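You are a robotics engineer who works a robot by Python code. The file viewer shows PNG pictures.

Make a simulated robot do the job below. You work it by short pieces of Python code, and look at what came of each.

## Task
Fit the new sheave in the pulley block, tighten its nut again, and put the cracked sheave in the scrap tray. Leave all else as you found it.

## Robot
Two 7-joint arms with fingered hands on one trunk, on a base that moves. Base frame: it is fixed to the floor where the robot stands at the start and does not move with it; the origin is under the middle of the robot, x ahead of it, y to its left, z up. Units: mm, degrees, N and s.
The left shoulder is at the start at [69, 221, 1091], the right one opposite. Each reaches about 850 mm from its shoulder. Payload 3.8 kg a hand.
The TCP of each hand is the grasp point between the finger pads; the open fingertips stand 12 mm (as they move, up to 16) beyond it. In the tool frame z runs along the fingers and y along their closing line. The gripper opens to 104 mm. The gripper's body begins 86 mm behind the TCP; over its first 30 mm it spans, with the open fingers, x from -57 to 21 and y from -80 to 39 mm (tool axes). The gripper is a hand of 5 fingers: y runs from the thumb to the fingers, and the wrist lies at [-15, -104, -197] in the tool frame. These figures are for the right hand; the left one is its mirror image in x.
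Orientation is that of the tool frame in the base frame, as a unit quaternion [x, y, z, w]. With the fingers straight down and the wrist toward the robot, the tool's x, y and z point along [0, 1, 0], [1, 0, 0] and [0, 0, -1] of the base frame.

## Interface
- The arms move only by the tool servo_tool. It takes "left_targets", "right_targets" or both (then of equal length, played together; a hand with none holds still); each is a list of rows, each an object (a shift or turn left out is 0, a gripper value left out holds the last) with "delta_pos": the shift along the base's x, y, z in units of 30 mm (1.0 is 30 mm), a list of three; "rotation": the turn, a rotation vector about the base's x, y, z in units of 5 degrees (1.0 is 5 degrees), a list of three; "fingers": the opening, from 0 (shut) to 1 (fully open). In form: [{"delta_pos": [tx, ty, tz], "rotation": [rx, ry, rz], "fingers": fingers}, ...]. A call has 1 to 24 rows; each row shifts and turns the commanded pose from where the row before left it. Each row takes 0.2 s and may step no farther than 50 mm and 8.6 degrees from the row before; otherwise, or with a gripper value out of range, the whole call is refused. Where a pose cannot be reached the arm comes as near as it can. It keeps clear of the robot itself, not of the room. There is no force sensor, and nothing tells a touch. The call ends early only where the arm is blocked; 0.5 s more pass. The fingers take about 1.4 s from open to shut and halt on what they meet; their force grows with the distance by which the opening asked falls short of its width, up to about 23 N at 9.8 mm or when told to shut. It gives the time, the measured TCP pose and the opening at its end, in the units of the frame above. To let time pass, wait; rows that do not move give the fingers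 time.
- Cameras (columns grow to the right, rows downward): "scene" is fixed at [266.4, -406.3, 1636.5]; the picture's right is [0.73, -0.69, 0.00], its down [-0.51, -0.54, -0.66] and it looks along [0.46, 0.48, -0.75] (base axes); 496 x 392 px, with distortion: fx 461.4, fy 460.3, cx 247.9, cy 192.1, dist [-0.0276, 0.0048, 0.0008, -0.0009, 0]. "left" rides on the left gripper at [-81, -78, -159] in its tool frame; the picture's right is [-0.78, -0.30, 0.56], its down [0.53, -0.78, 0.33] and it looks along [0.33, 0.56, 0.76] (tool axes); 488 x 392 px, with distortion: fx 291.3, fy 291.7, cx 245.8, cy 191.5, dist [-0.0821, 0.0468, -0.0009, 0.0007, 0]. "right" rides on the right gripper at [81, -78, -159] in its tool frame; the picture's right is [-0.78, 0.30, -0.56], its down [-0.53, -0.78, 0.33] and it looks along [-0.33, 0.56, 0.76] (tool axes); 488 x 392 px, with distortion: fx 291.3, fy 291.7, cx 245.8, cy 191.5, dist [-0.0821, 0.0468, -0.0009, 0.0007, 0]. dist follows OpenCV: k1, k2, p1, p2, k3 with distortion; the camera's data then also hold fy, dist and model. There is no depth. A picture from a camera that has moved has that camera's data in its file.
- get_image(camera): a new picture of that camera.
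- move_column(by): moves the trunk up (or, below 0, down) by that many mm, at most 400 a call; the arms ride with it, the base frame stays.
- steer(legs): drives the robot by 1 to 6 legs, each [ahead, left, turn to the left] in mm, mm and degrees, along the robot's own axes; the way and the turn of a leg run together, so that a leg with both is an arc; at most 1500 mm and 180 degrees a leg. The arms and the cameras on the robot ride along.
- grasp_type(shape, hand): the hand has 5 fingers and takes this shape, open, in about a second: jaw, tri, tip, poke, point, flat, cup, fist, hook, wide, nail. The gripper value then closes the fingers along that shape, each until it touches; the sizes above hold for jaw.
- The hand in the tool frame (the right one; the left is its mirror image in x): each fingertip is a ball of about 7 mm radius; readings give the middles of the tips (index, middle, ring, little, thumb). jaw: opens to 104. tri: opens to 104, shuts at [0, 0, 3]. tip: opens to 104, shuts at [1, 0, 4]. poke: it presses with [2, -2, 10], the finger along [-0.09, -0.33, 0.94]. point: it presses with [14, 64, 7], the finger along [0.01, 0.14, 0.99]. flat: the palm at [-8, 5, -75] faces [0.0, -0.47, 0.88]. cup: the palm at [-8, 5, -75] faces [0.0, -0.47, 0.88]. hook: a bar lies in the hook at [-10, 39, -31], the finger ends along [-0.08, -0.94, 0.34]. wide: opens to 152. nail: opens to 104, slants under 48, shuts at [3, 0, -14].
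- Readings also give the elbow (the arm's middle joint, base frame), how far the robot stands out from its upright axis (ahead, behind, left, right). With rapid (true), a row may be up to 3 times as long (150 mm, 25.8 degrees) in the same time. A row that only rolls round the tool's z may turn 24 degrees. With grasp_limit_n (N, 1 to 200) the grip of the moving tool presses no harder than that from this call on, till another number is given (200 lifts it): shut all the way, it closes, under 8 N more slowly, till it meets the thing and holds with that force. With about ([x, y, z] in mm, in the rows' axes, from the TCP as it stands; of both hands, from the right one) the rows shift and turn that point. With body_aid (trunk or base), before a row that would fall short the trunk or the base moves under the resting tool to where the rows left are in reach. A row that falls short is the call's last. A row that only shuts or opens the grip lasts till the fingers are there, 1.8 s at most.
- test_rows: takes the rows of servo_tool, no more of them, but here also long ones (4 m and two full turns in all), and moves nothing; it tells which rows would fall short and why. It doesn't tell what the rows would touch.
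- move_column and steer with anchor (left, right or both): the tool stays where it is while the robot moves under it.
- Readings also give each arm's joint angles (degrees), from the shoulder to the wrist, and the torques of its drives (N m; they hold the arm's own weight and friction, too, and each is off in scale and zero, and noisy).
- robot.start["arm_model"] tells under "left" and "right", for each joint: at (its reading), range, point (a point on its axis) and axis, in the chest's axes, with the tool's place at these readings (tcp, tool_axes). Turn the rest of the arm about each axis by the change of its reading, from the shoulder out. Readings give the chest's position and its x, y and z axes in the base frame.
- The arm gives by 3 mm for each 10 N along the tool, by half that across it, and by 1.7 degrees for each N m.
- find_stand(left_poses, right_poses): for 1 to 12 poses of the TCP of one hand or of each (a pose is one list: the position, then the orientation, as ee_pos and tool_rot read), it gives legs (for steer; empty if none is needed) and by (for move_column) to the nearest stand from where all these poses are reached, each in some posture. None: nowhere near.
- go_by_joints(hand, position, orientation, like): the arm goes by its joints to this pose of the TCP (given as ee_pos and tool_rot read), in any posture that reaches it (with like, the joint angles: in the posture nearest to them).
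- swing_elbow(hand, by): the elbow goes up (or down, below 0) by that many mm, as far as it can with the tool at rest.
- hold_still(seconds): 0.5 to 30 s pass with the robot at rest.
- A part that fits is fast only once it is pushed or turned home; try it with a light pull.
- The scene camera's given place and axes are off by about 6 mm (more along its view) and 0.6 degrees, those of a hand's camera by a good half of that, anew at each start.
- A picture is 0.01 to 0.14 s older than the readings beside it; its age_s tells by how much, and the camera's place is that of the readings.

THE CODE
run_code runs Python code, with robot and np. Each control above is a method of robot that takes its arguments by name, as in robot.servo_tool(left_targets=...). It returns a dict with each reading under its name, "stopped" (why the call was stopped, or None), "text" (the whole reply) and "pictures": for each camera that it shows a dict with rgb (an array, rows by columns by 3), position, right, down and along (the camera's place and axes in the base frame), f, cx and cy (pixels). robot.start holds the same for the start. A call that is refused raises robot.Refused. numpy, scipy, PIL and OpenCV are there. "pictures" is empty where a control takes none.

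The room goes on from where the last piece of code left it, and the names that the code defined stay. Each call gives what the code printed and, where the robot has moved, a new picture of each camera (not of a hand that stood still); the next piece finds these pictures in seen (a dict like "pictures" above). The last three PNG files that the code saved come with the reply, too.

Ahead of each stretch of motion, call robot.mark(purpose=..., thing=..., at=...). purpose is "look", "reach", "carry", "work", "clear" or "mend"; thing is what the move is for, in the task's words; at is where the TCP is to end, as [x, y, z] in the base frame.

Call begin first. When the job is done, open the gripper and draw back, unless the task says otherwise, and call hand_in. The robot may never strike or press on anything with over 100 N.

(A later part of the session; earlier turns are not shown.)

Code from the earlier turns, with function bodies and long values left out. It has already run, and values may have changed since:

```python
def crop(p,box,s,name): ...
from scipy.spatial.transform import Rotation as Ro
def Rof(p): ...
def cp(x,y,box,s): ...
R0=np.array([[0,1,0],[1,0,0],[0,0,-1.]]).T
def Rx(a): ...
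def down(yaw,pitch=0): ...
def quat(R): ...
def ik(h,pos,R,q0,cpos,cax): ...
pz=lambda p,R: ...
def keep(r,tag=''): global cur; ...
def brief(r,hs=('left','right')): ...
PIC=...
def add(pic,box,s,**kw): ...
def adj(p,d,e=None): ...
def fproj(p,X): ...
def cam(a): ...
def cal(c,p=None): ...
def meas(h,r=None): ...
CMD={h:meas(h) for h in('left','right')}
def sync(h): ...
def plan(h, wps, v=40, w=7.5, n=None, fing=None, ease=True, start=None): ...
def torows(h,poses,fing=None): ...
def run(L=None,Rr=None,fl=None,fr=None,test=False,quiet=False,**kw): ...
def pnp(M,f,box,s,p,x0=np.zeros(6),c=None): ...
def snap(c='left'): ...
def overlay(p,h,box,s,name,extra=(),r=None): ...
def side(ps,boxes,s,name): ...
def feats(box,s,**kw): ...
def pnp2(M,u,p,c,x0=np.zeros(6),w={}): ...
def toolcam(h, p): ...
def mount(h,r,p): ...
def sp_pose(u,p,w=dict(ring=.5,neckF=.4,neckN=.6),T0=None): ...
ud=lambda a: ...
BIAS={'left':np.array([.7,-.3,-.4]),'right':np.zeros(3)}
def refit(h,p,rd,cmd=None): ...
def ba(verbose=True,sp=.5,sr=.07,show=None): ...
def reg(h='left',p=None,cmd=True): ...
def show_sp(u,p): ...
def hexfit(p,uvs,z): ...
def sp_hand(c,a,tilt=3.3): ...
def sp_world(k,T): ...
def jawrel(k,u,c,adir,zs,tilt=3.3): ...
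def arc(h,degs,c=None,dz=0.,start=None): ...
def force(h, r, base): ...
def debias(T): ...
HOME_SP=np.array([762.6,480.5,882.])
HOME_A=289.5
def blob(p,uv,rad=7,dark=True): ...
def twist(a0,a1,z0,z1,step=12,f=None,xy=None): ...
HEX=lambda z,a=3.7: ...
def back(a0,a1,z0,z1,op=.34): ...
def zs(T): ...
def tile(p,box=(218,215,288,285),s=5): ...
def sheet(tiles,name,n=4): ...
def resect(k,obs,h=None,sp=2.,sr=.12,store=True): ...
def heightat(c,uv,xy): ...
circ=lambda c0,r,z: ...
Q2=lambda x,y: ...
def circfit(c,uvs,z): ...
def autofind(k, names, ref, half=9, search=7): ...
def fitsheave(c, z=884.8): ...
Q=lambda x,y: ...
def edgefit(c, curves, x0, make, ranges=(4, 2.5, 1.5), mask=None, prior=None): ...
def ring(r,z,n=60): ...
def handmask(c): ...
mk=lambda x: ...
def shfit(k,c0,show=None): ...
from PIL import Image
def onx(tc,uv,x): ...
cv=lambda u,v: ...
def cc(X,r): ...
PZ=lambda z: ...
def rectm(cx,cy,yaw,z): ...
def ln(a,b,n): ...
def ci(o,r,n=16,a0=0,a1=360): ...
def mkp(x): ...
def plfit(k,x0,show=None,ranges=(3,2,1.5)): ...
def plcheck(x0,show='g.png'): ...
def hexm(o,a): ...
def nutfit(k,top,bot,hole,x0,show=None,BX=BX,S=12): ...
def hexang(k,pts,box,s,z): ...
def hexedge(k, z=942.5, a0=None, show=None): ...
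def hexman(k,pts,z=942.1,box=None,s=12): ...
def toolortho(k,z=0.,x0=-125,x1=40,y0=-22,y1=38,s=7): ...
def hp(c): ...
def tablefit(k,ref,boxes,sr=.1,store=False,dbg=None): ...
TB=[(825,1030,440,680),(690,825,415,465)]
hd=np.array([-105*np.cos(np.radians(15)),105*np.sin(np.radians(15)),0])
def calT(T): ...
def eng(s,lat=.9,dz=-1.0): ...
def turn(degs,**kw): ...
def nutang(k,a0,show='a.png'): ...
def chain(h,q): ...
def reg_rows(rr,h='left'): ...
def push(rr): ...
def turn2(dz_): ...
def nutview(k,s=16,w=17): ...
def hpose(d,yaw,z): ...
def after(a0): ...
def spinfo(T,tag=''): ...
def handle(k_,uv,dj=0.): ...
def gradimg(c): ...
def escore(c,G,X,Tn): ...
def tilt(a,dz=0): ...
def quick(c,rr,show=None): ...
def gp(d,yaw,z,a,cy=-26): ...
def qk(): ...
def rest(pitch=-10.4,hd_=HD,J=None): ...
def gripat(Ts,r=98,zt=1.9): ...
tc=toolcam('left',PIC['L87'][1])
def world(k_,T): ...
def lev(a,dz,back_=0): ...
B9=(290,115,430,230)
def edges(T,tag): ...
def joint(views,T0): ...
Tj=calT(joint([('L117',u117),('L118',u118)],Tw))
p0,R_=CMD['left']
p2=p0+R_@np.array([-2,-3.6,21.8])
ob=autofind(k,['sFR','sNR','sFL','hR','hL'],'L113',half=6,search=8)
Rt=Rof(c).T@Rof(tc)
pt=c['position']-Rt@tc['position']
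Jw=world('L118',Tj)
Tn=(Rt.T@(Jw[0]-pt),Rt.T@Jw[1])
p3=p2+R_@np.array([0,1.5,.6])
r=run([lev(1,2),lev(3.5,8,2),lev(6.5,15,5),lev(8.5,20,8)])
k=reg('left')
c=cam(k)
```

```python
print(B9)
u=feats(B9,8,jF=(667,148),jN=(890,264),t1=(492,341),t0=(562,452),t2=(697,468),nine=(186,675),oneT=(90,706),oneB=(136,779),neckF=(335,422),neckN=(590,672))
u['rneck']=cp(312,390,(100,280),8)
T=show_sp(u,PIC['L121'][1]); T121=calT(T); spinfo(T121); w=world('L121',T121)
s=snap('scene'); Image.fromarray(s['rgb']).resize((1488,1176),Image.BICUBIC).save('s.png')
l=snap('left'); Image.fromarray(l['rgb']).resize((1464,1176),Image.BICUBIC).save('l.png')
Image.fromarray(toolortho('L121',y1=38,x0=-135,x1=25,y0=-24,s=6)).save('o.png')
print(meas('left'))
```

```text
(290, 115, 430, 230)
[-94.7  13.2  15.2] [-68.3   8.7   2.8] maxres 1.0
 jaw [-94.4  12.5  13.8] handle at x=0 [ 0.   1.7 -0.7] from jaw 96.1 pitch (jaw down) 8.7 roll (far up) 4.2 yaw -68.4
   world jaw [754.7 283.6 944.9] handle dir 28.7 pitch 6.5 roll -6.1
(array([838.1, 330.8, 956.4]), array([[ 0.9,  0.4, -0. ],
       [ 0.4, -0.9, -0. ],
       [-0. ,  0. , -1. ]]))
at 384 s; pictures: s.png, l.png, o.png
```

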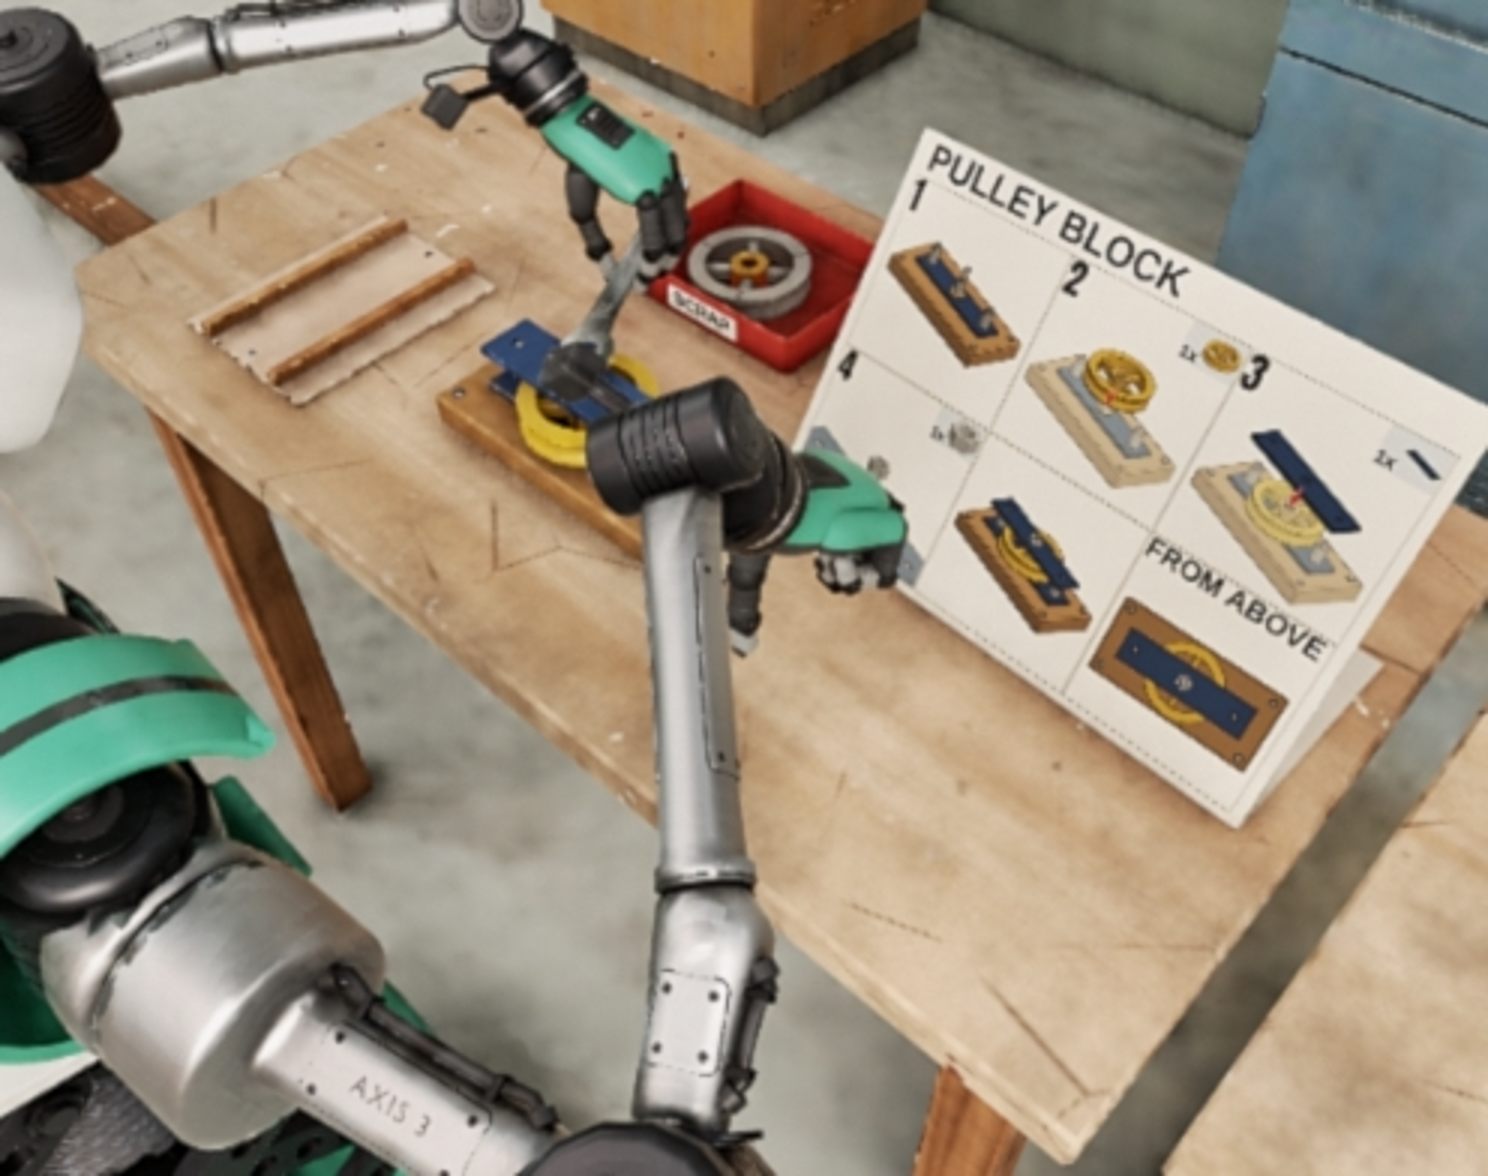

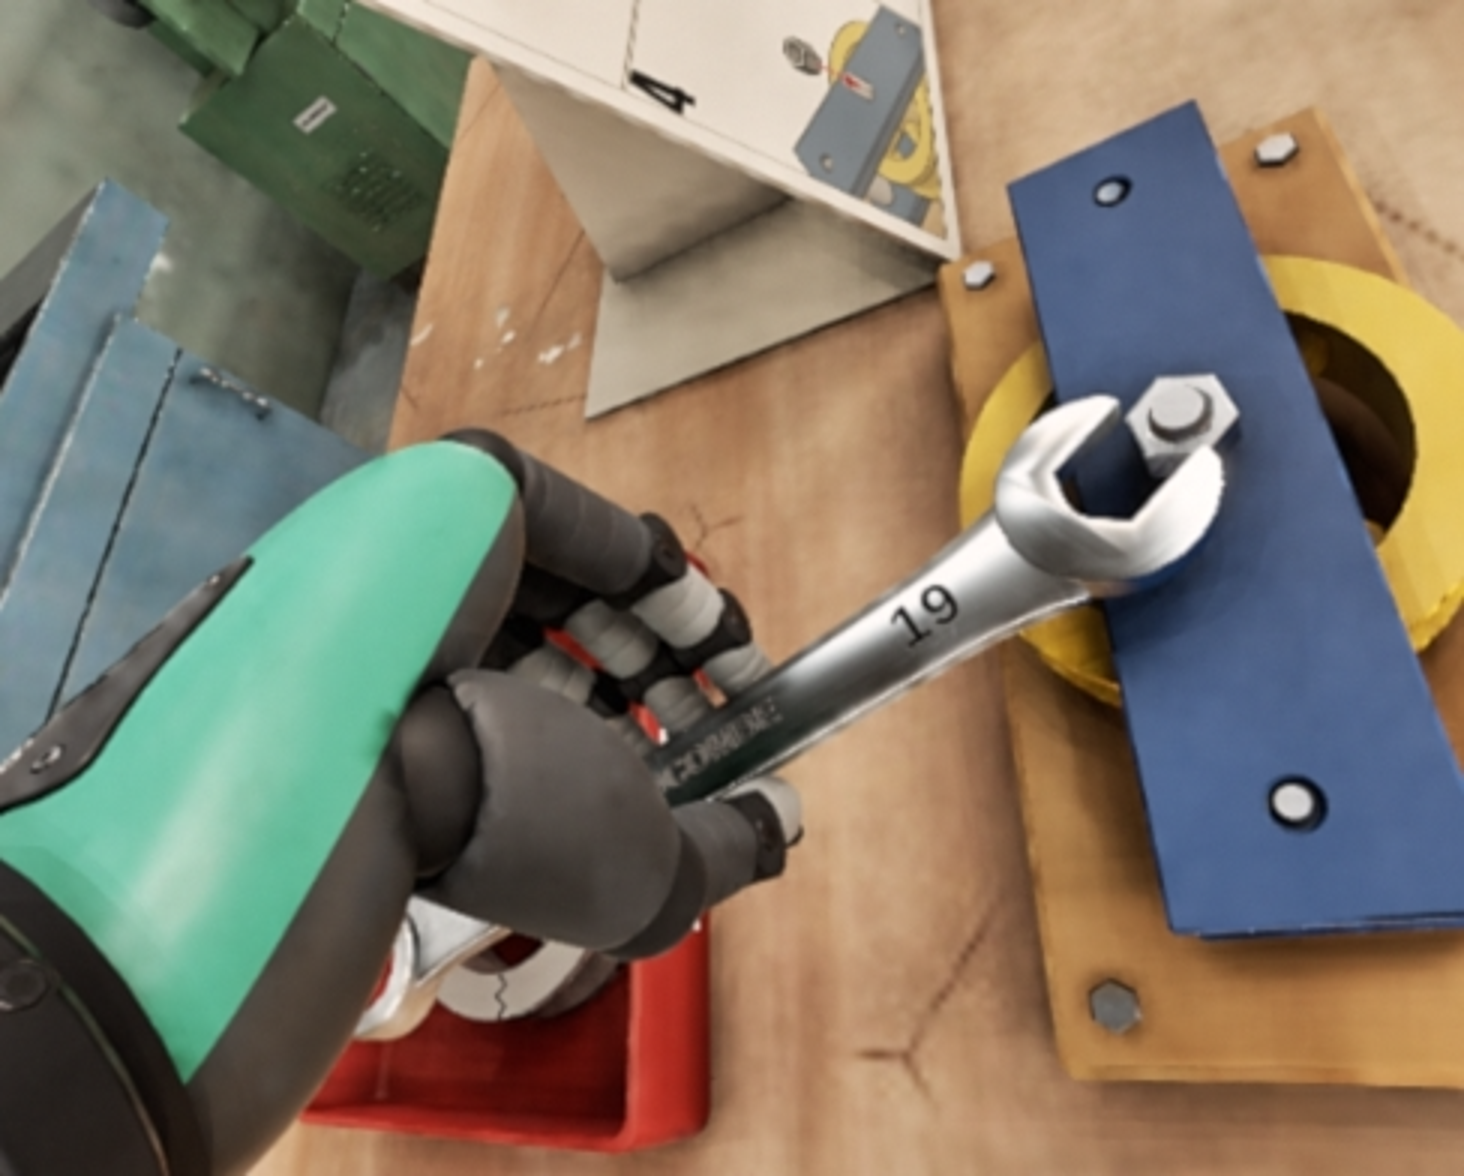

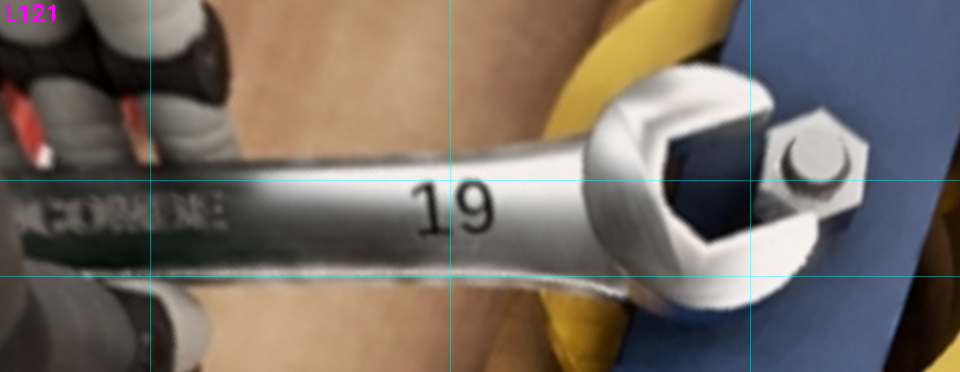

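```python
SP=T121
pe,Re=sp_hand(np.array(HOME_SP)+[0,0,6],HOME_A,tilt=1.5)
# take out only half of the estimated roll
def ypr(R): return Ro.from_matrix(R@R0.T).as_euler('ZYX',degrees=True)
print(pe,ypr(Re),ypr(CMD['left'][1]))
e1=ypr(Re);e0=ypr(CMD['left'][1]);e1[1]*=.5
Re=Ro.from_euler('ZYX',e1,degrees=True).as_matrix()@R0
pe=np.array(HOME_SP)+[0,0,8.5]-Re@SP[0]-BIAS['left']
print(pe,e1)
mj=lambda t:(lambda t:10*t**3-15*t**4+6*t**5)(np.clip(t,0,1))
cs=lambda t:(1-np.cos(np.pi*np.clip(t,0,1)))/2
N=19;p0=CMD['left'][0].copy();L=[]
for i in range(1,N+1):
    t=i/N;s=cs((t-.03)/.89)
    p=p0+(pe-p0)*s
    p[2]=p0[2]+9*cs(t/.28)+(pe[2]-p0[2]-9)*cs((t-.47)/.53)
    e=np.array([e0[0]+(e1[0]-e0[0])*s,*(e0[1:]+(e1[1:]-e0[1:])*cs(t/.45))])
    R=Ro.from_euler('ZYX',e,degrees=True).as_matrix()@R0
    L.append((p,R))
    j=p+BIAS['left']+R@SP[0];rg=p+BIAS['left']+R@(SP[0]+SP[1]@hd/105*205)
    print(i,p,e,'jaw',j,'ring',rg)
run(L,test=True)
```

```text
[752.5 576.2 887.3] [-1.9  3.8 -7.7] [-67.9  -2.1  -1.9]
[752.4 576.2 889.4] [-1.9  1.9 -7.7]
1 [836.8 331.9 953. ] [-67.8  -2.   -2.1] jaw [754.7 284.2 945.6] ring [933.  382.6 968.4]
2 [835.4 335.8 955.1] [-66.8  -1.6  -2.6] jaw [754.1 286.6 948.5] ring [930.9 388.2 969.5]
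3 [832.7 343.7 957.7] [-64.6  -1.   -3.5] jaw [753.1 291.6 952.3] ring [926.3 399.6 970.6]
4 [828.6 355.5 960. ] [-61.5  -0.3  -4.5] jaw [751.8 299.  956.2] ring [919.3 416.3 971.1]
5 [823.4 370.6 961.2] [-57.4   0.4  -5.6] jaw [750.7 308.7 959. ] ring [909.7 437.7 970.5]
6 [817.2 388.6 961.3] [-52.5   1.1  -6.5] jaw [749.9 320.7 960.5] ring [897.5 462.8 968.9]
7 [810.2 408.9 961.3] [-47.    1.6  -7.3] jaw [749.7 334.8 961.6] ring [883.2 490.3 967.6]
8 [802.7 430.7 961.3] [-41.2   1.8  -7.7] jaw [750.1 350.7 962.2] ring [866.9 519.1 966.9]
9 [794.9 453.3 961.3] [-35.1   1.9  -7.7] jaw [751.1 368.  962.3] ring [849.4 547.9 966.8]
10 [787.1 475.9 959.3] [-28.9   1.9  -7.7] jaw [752.6 386.4 960.4] ring [831.2 575.7 964.8]
11 [779.5 497.7 954. ] [-23.    1.9  -7.7] jaw [754.5 405.1 955.1] ring [813.2 601.5 959.5]
12 [772.5 518.1 946. ] [-17.6   1.9  -7.7] jaw [756.4 423.4 947.1] ring [796.1 624.5 951.5]
13 [766.2 536.2 936. ] [-12.7   1.9  -7.7] jaw [758.3 440.4 937.1] ring [780.7 644.2 941.5]
14 [761.  551.5 925. ] [-8.5  1.9 -7.7] jaw [759.9 455.4 926. ] ring [767.6 660.2 930.5]
15 [756.8 563.5 914. ] [-5.3  1.9 -7.7] jaw [761.2 467.3 915. ] ring [757.3 672.3 919.5]
16 [754.  571.6 904.1] [-3.1  1.9 -7.7] jaw [762.1 475.7 905.1] ring [750.3 680.3 909.6]
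17 [752.6 575.7 896.2] [-2.   1.9 -7.7] jaw [762.5 480.  897.3] ring [746.8 684.3 901.7]
18 [752.4 576.2 891.2] [-1.9  1.9 -7.7] jaw [762.6 480.5 892.2] ring [746.4 684.8 896.7]
19 [752.4 576.2 889.4] [-1.9  1.9 -7.7] jaw [762.6 480.5 890.5] ring [746.4 684.8 894.9]
every row is in reach
left fingertips at the last pose, as now bent (base frame): [[767.0, 569.0, 890.0], [766.0, 586.0, 888.0], [765.0, 602.0, 890.0], [765.0, 620.0, 899.0], [738.0, 576.0, 891.0]]
at 384 s; pictures: scene
```

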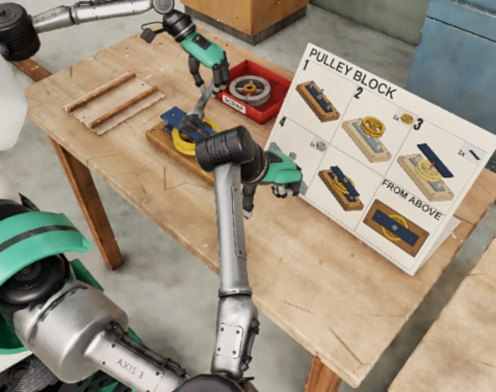

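```python
robot.mark(purpose='carry',thing='spanner',at=[752.5,576,882])
r=run(L,grasp_limit_n=5.5)
k=reg('left')
Image.fromarray(PIC[k][1]['rgb']).resize((1464,1176),Image.BICUBIC).save('l.png')
Image.fromarray(toolortho(k,y1=38,x0=-135,x1=25,y0=-24,s=6)).save('o.png')
```

```text
t 388.1 stopped None
left [755.5, 577.6, 893.4] ypr [-2.   1.7 -7.8] w 13.9 q [123.3, 80.2, -114.0, 105.7, 83.5, -51.2, 28.7] tq [7.18, -3.63, 13.42, 0.82, -0.12, 0.59, 0.1]
left err [3.1 1.4 4. ] [-0.1 -0.2 -0.1]
registered L122
at 388 s; pictures: scene, left, l.png, o.png
```

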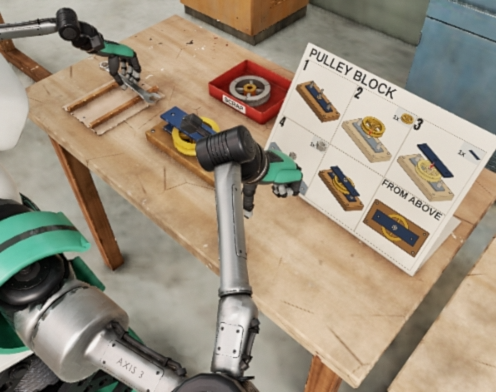

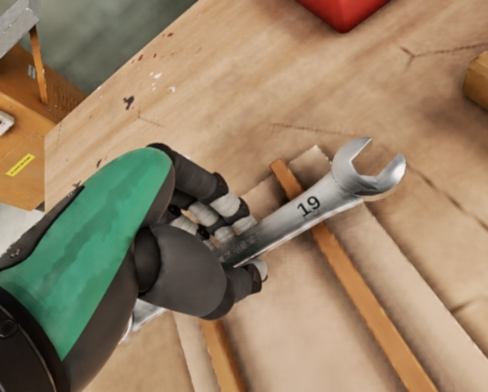

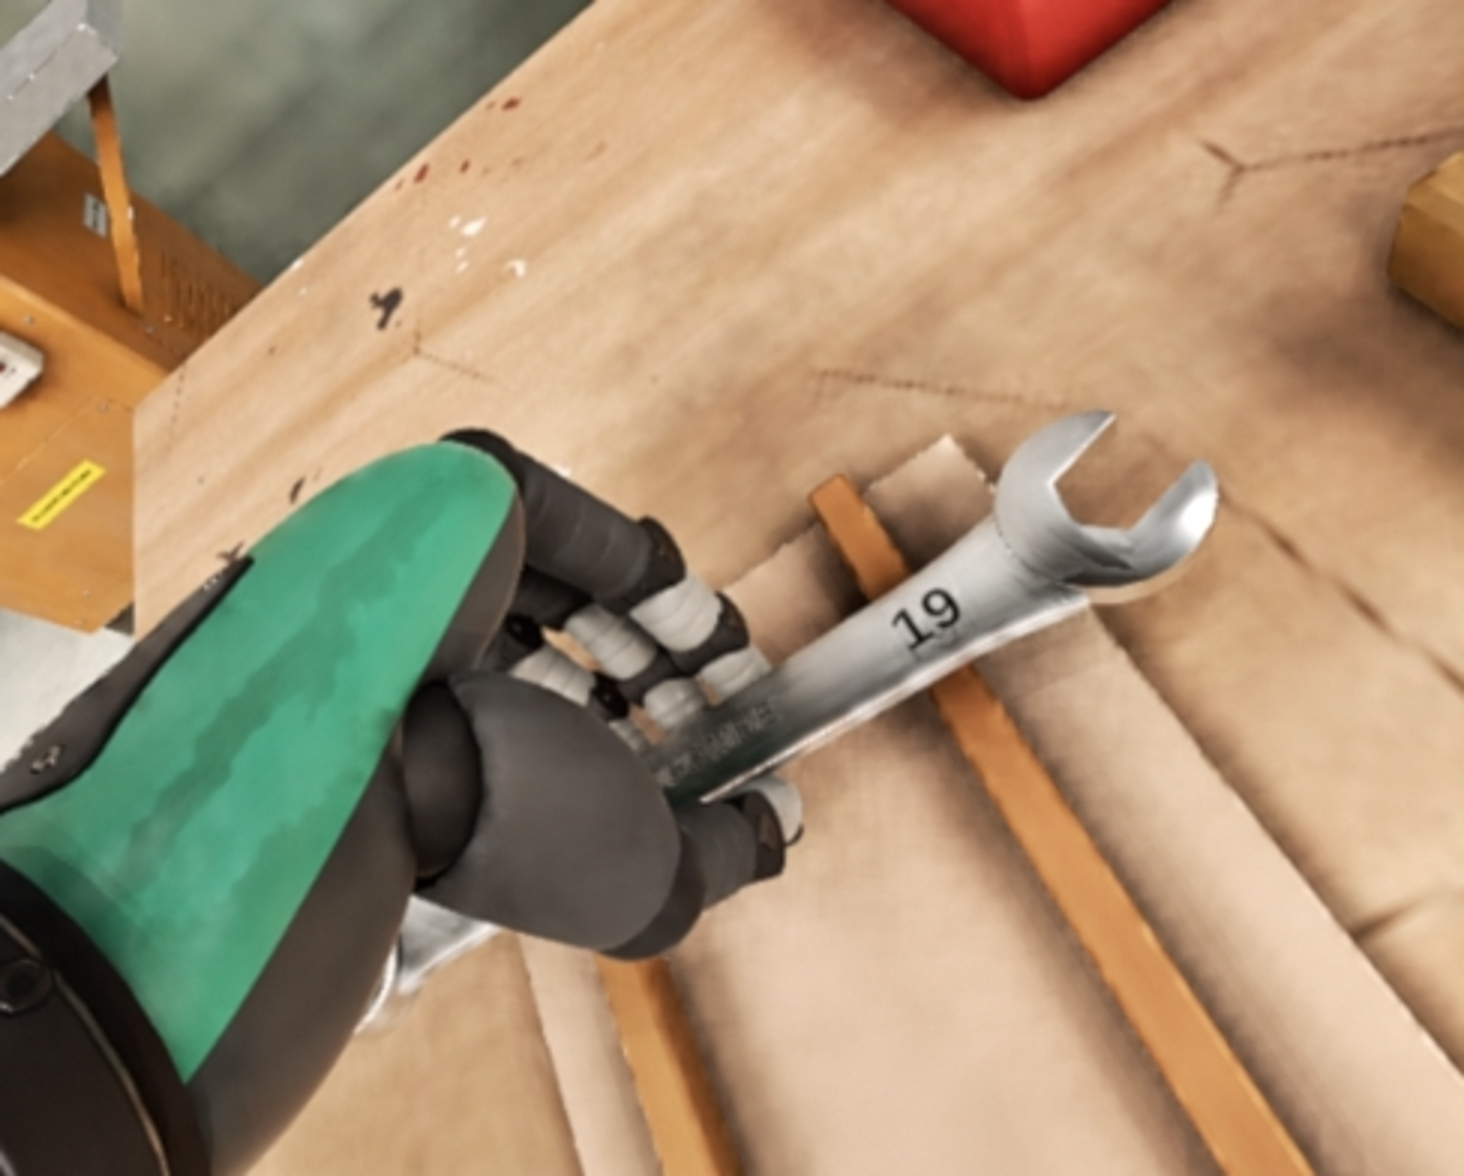

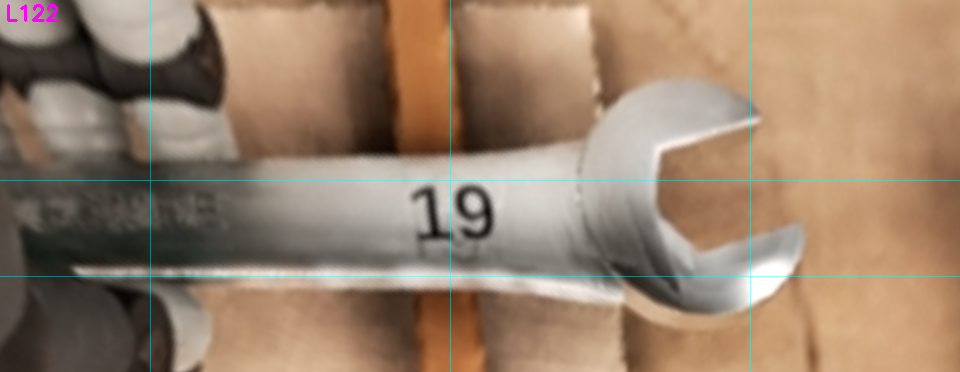

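```python
tp=tablefit('L122','L10',TB,store=True)
im=PIC['L122'][1]['rgb']
Image.fromarray(im).crop(B9).resize(((B9[2]-B9[0])*8,(B9[3]-B9[1])*8),Image.BICUBIC).save('a.png')
Image.fromarray(im).crop((100,280,200,360)).resize((800,640),Image.BICUBIC).save('b.png')
```

```text
L122 vs L10 tcp [754.44, 576.59, 893.49] was [754.  576.5 892.3] rot [-0.05, 0.05, -0.17] corr 0.95 14814
at 388 s; pictures: a.png, b.png
```

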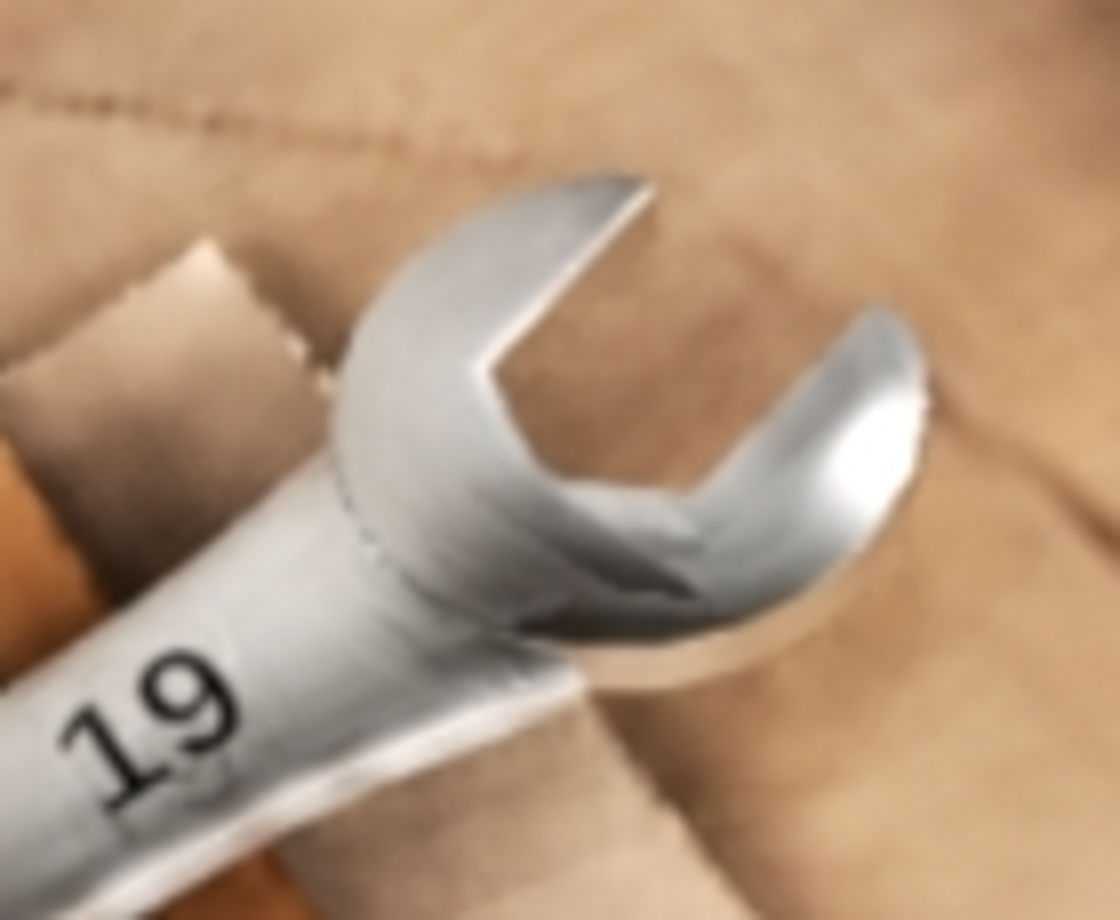

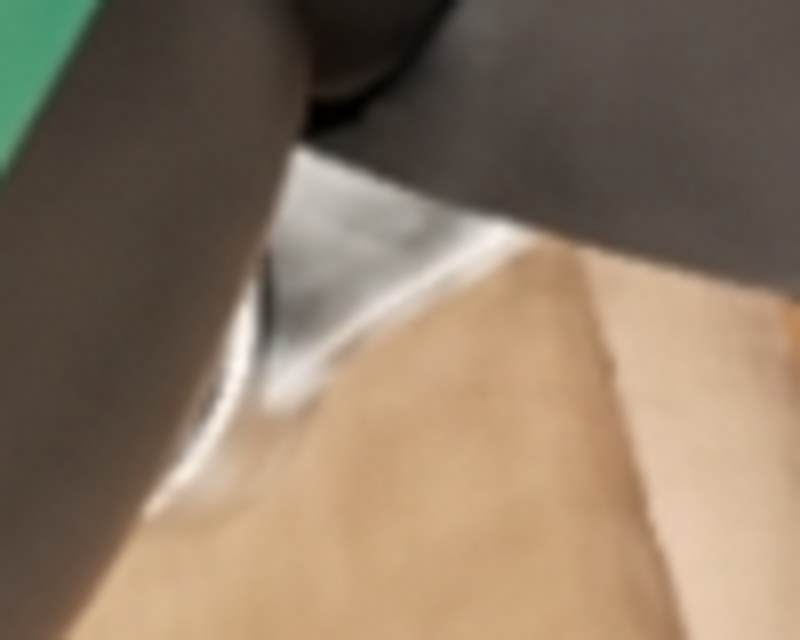

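```python
u=feats(B9,8,jF=(655,186),jN=(876,306),t1=(487,370),t0=(558,480),t2=(692,494),nine=(188,683),oneT=(92,712),oneB=(138,786),neckF=(332,450),neckN=(583,690))
u['rneck']=cp(295,405,(100,280),8)
T=show_sp(u,PIC['L122'][1]); T122=calT(T); spinfo(T122); w=world('L122',T122)
ax=w[1]@hd/105
for y in (530,576,625):
    s=(y-w[0][1])/ax[1];print(y,w[0]+ax*s)
print(CMD['left'][0])
```

```text
[-93.1  14.7  21.5] [-67.3  10.9   5.2] maxres 1.0
 jaw [-92.8  14.   20.1] handle at x=0 [0.  2.1 1.2] from jaw 95.4 pitch (jaw down) 11.4 roll (far up) 5.8 yaw -67.5
   world jaw [765.  481.7 885.8] handle dir 95.0 pitch 4.0 roll -3.3
530 [760.8 530.  889.2]
576 [756.7 576.  892.4]
625 [752.5 625.  895.8]
[752.4 576.2 889.4]
at 388 s; pictures: none, as the robot has not moved
```

```python
p0=CMD['left'][0].copy();ea=ypr(CMD['left'][1]);eb=ea+[-.6,.8,-2.3]
L=[]
for t in (.15,.45,.75,.93,1.):
    L.append((p0+np.array([-2.3,-1,-10.6])*t,Ro.from_euler('ZYX',ea+(eb-ea)*t,degrees=True).as_matrix()@R0))
r=run(L,quiet=True)
k=reg('left')
Image.fromarray(toolortho(k,y1=38,x0=-135,x1=25,y0=-24,s=6)).save('o.png')
brief(r,['left'])
tp=tablefit(k,'L10',TB,store=True)
im=PIC[k][1]['rgb']
Image.fromarray(im).crop(B9).resize(((B9[2]-B9[0])*8,(B9[3]-B9[1])*8),Image.BICUBIC).save('a.png')
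Image.fromarray(im).crop((100,280,200,360)).resize((800,640),Image.BICUBIC).save('b.png')
```

```text
registered L123
t 389.3 stopped None
left [751.4, 574.7, 883.4] ypr [-2.6  2.5 -9.6] w 12.4 q [121.9, 80.4, -114.2, 104.9, 86.1, -49.9, 27.0] tq [7.38, -2.66, 12.49, 0.4, -0.21, 0.65, 0.11]
L123 vs L10 tcp [751.41, 574.77, 883.29] was [751.3 574.6 882.4] rot [-0.02, 0.01, -0.27] corr 0.93 15101
at 389 s; pictures: scene, left, o.png, a.png, b.png
```

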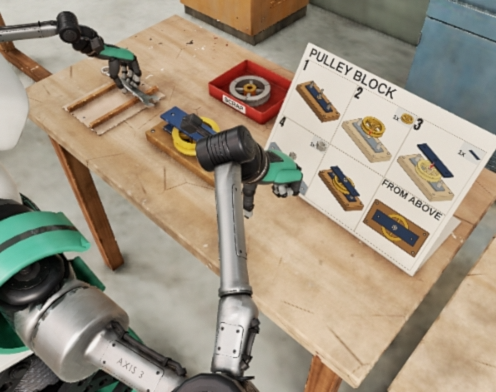

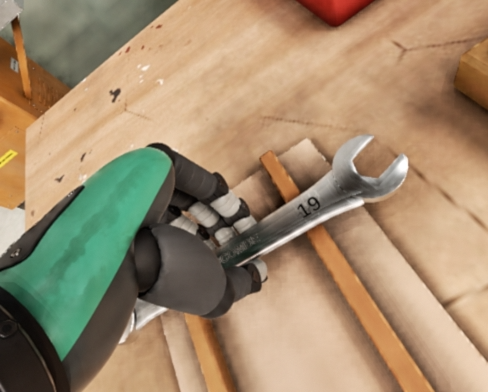

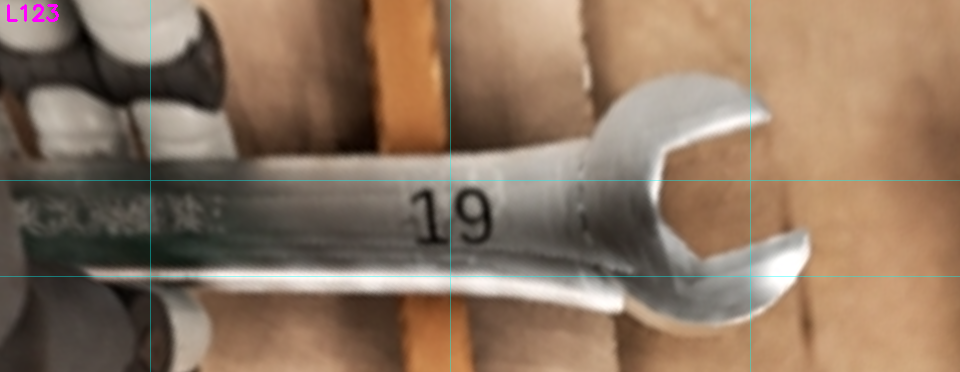

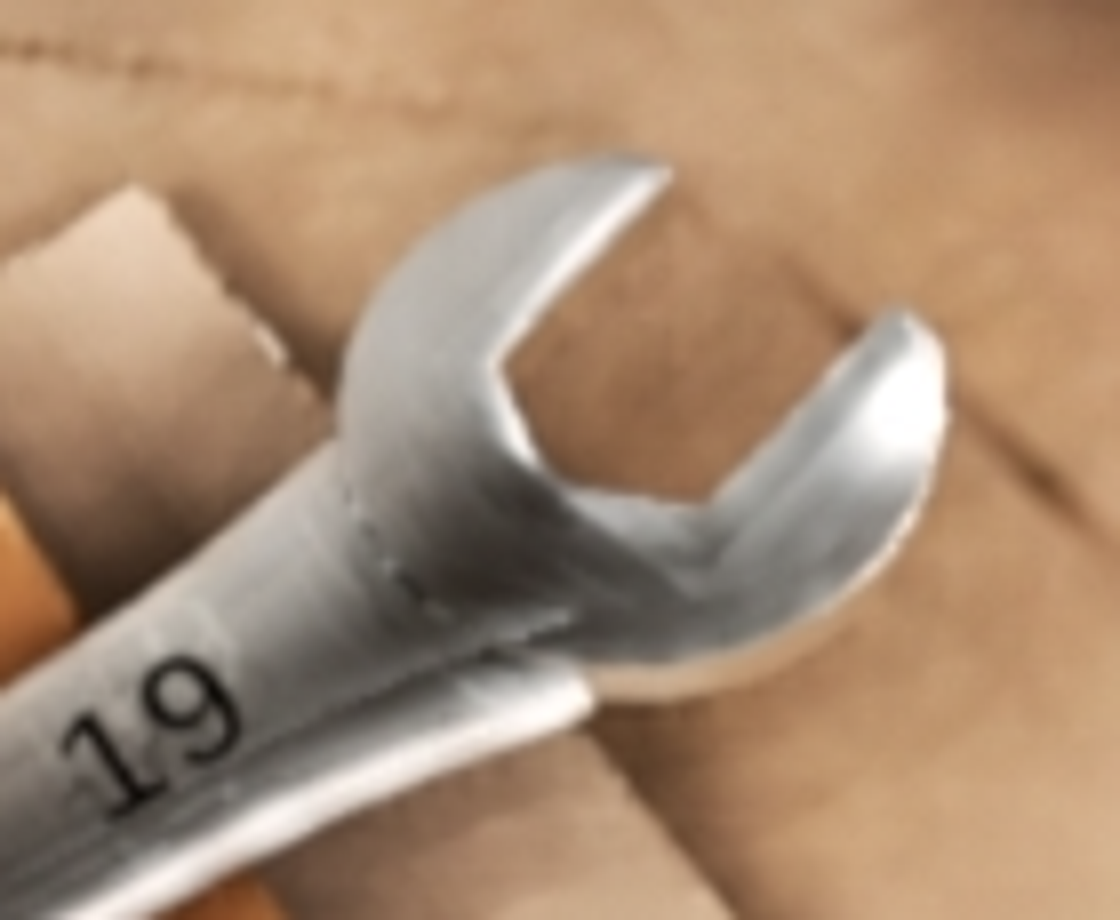

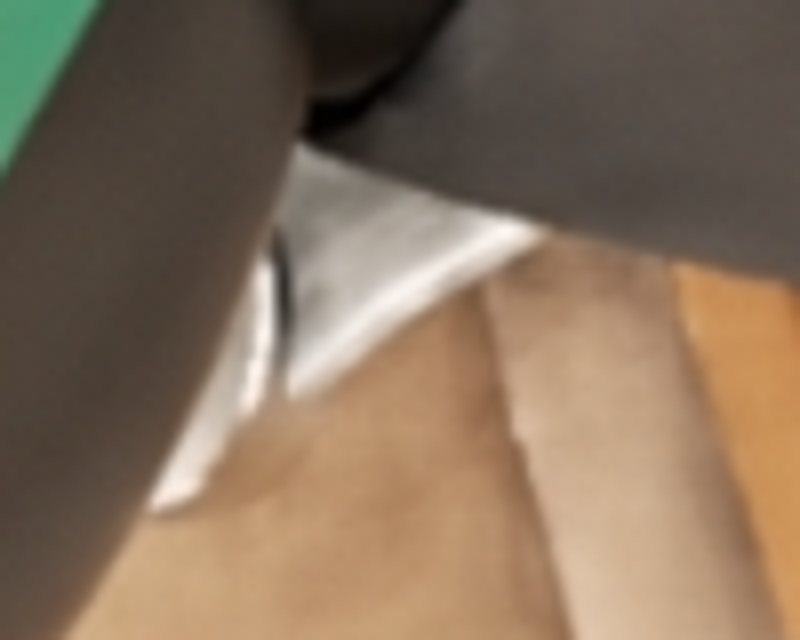

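```python
robot.mark(purpose='clear',thing='spanner',at=[751,575,884])
p0,Rc=CMD['left'];p0=p0.copy()
L=[(p0,Rc,f) for f in (.17,.22,.27,.32,.33)]
r=run(L)
k=reg('left')
im=PIC[k][1]['rgb']
Image.fromarray(im).resize((1464,1176),Image.BICUBIC).save('l.png')
Image.fromarray(im).crop(B9).resize(((B9[2]-B9[0])*8,(B9[3]-B9[1])*8),Image.BICUBIC).save('a.png')
Image.fromarray(toolortho(k,y1=38,x0=-135,x1=25,y0=-24,s=6)).save('o.png')
print(r['text'])
```

```text
t 391.5 stopped None
left [751.0, 574.5, 883.9] ypr [-2.6  2.5 -9.6] w 34.5 q [122.0, 80.4, -114.2, 104.9, 86.1, -50.0, 27.0] tq [6.7, -2.54, 11.89, 0.19, -0.16, 0.54, 0.0]
left err [ 0.9 -0.7  5.1] [ 0.4 -0.1 -0.1]
registered L124
time_s: 391.5
left_ee_pos: [751.0, 574.5, 883.9]
left_tool_rot: [0.719, 0.69, -0.076, 0.042]
left_width: 34.5
left_shape: jaw
left_fingertips: [[-6.4, 24.3, 3.8], [10.8, 24.0, 3.1], [26.9, 24.0, 0.3], [42.1, 27.8, -12.3], [-0.2, -25.6, 3.1]]
left_joint angles: [122.0, 80.4, -114.2, 104.9, 86.1, -50.0, 27.0]
left_joint torques: [6.7, -2.54, 11.89, 0.19, -0.16, 0.54, 0.0]
left_elbow: [346.0, 729.1, 1106.7]
right_ee_pos: [659.7, -41.8, 1010.6]
right_tool_rot: [0.706, 0.708, -0.004, -0.002]
right_width: 80.3
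right_shape: tri
right_fingertips: [[9.3, 46.5, 3.7], [-9.3, 45.9, 4.7], [-24.9, -7.8, -56.1], [-36.5, -7.7, -61.9], [0.0, -46.9, 2.9]]
right_joint angles: [98.4, 82.1, -63.4, 130.7, -102.4, 83.7, -132.1]
right_joint torques: [11.04, 0.59, 10.21, -1.43, -0.58, -0.77, 0.03]
right_elbow: [340.8, -281.4, 1101.2]
left joints allow a turn about the tool's z of: [130.0, -170.0]
trunk travel left (down, up): [-176.0, 280.0]
robot x, y, heading: [207.2, 228.1, -0.3]
stands out: [611.0, 346.0, 570.0, 576.0]
chest position: [233.5, 226.6, 1101.5]
chest axes: [[0.979, 0.0006, -0.204], [-0.0007, 1.0, 0.0], [0.204, 0.0001, 0.979]]
at 392 s; pictures: scene, left, l.png, a.png, o.png
```

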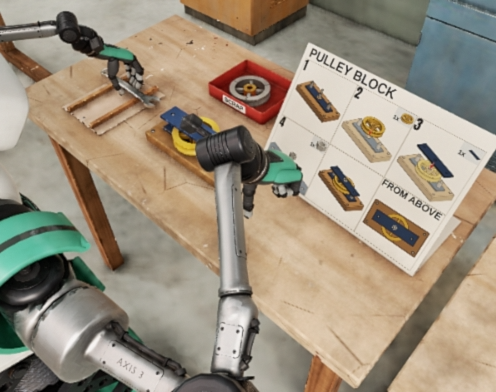

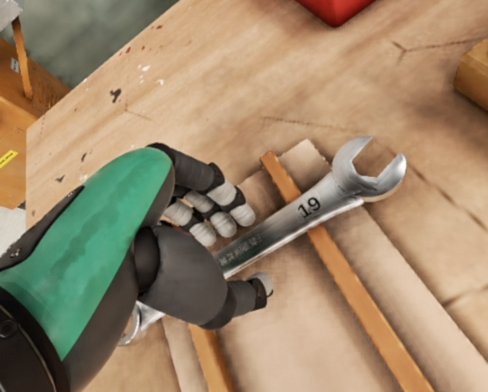

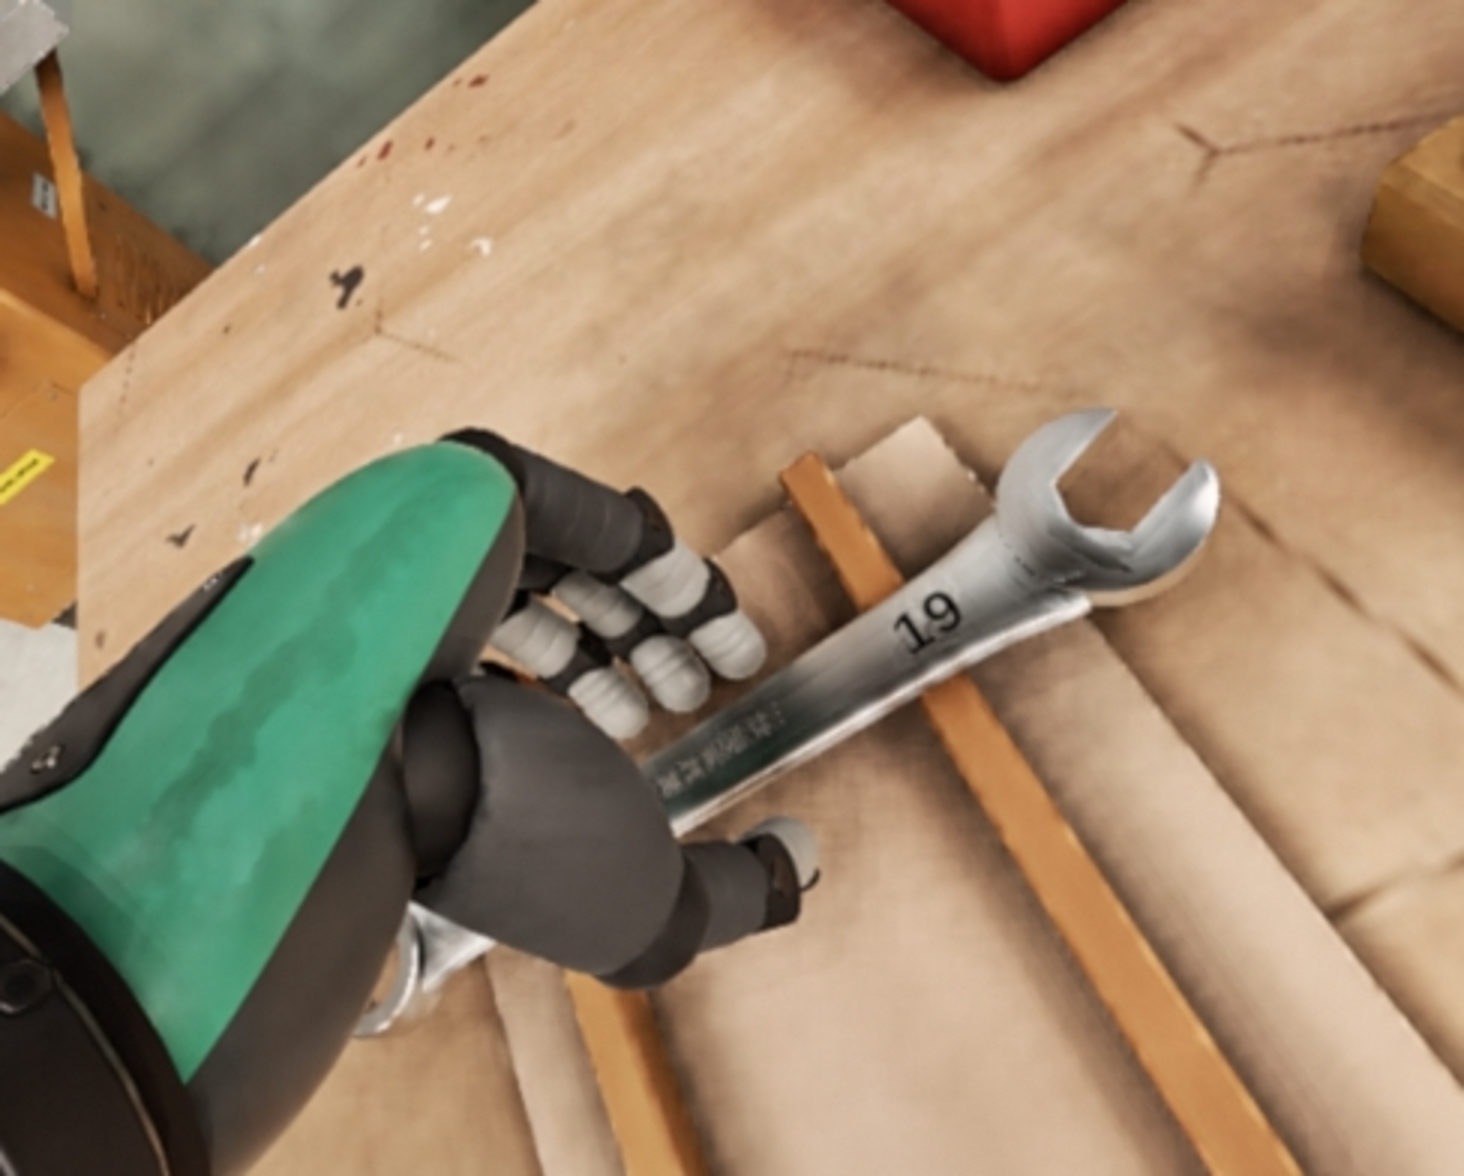

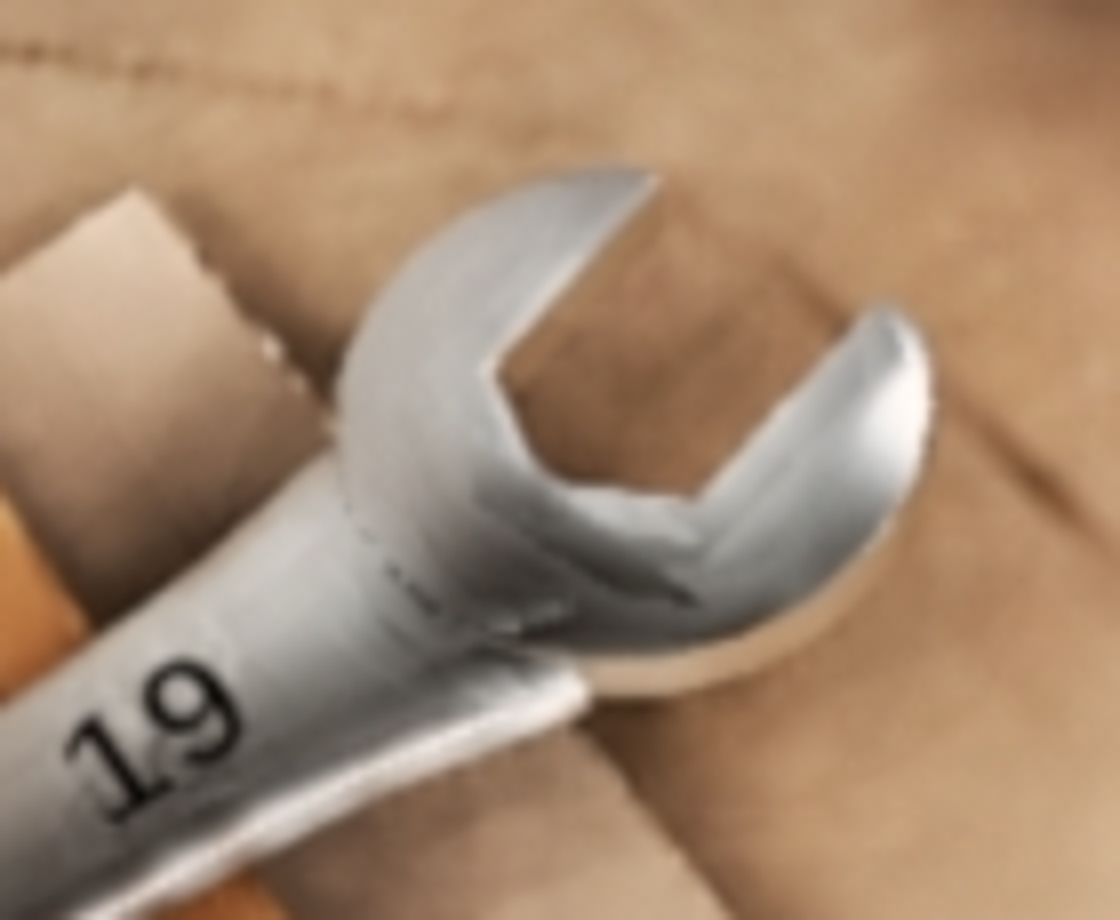

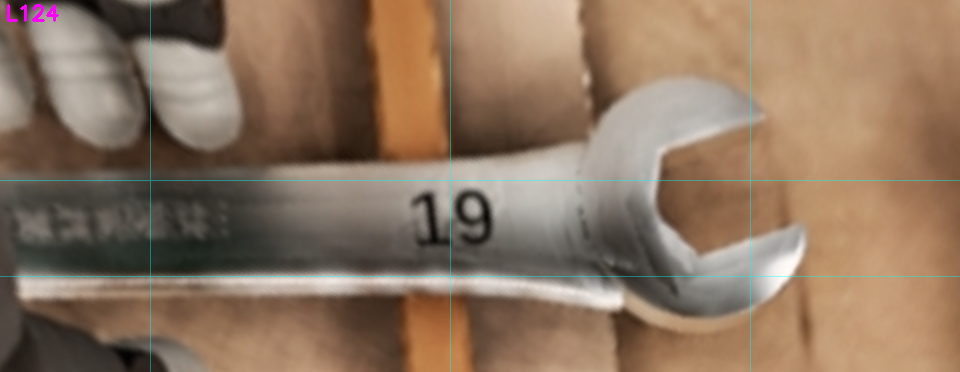

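```python
robot.mark(purpose='clear',thing='spanner',at=[660,560,1020])
p0,Rc=CMD['left'];p0=p0.copy()
Rf=Ro.from_euler('ZYX',[-5,0,0],degrees=True).as_matrix()@R0
P=plan('left',[(p0+[0,0,42],Rc),(p0+[-25,-4,92],Rc),([660,560,1020],Rf)],v=30)
fs=[.33,.33,.4,.55,.7,.85,1,1,1,1,1,1]
L=[(p,R,fs[i]) for i,(p,R) in enumerate(P)]
for x in L:print(x[0],x[2])
r=run(L)
k=reg('left')
Image.fromarray(PIC[k][1]['rgb']).resize((1464,1176),Image.BICUBIC).save('l.png')
s=snap('scene'); Image.fromarray(s['rgb']).resize((1488,1176),Image.BICUBIC).save('s.png')
rr=snap('right'); Image.fromarray(rr['rgb']).resize((1464,1176),Image.BICUBIC).save('r.png')
```

```text
[750.1 575.2 891.7] 0.33
[750.1 575.2 917.5] 0.33
[740.1 573.6 940.9] 0.4
[728.6 571.8 963.8] 0.55
[711.  568.8 981.5] 0.7
[690.6 565.3 996.9] 0.85
[ 670.2  561.8 1012.3] 1
[ 660.  560. 1020.] 1
t 393.6 stopped None
left [661.9, 561.7, 1025.7] ypr [-5.1 -0.2  0.3] w 96.0 q [133.4, 91.2, -97.3, 124.5, 85.2, -77.9, 29.5] tq [4.18, -4.51, 9.66, -0.59, -0.26, 0.44, 0.04]
left err [1.9 1.7 5.7] [ 0.2 -0.3 -0.1]
registered L125
at 395 s; pictures: scene, left, l.png, s.png, r.png
```

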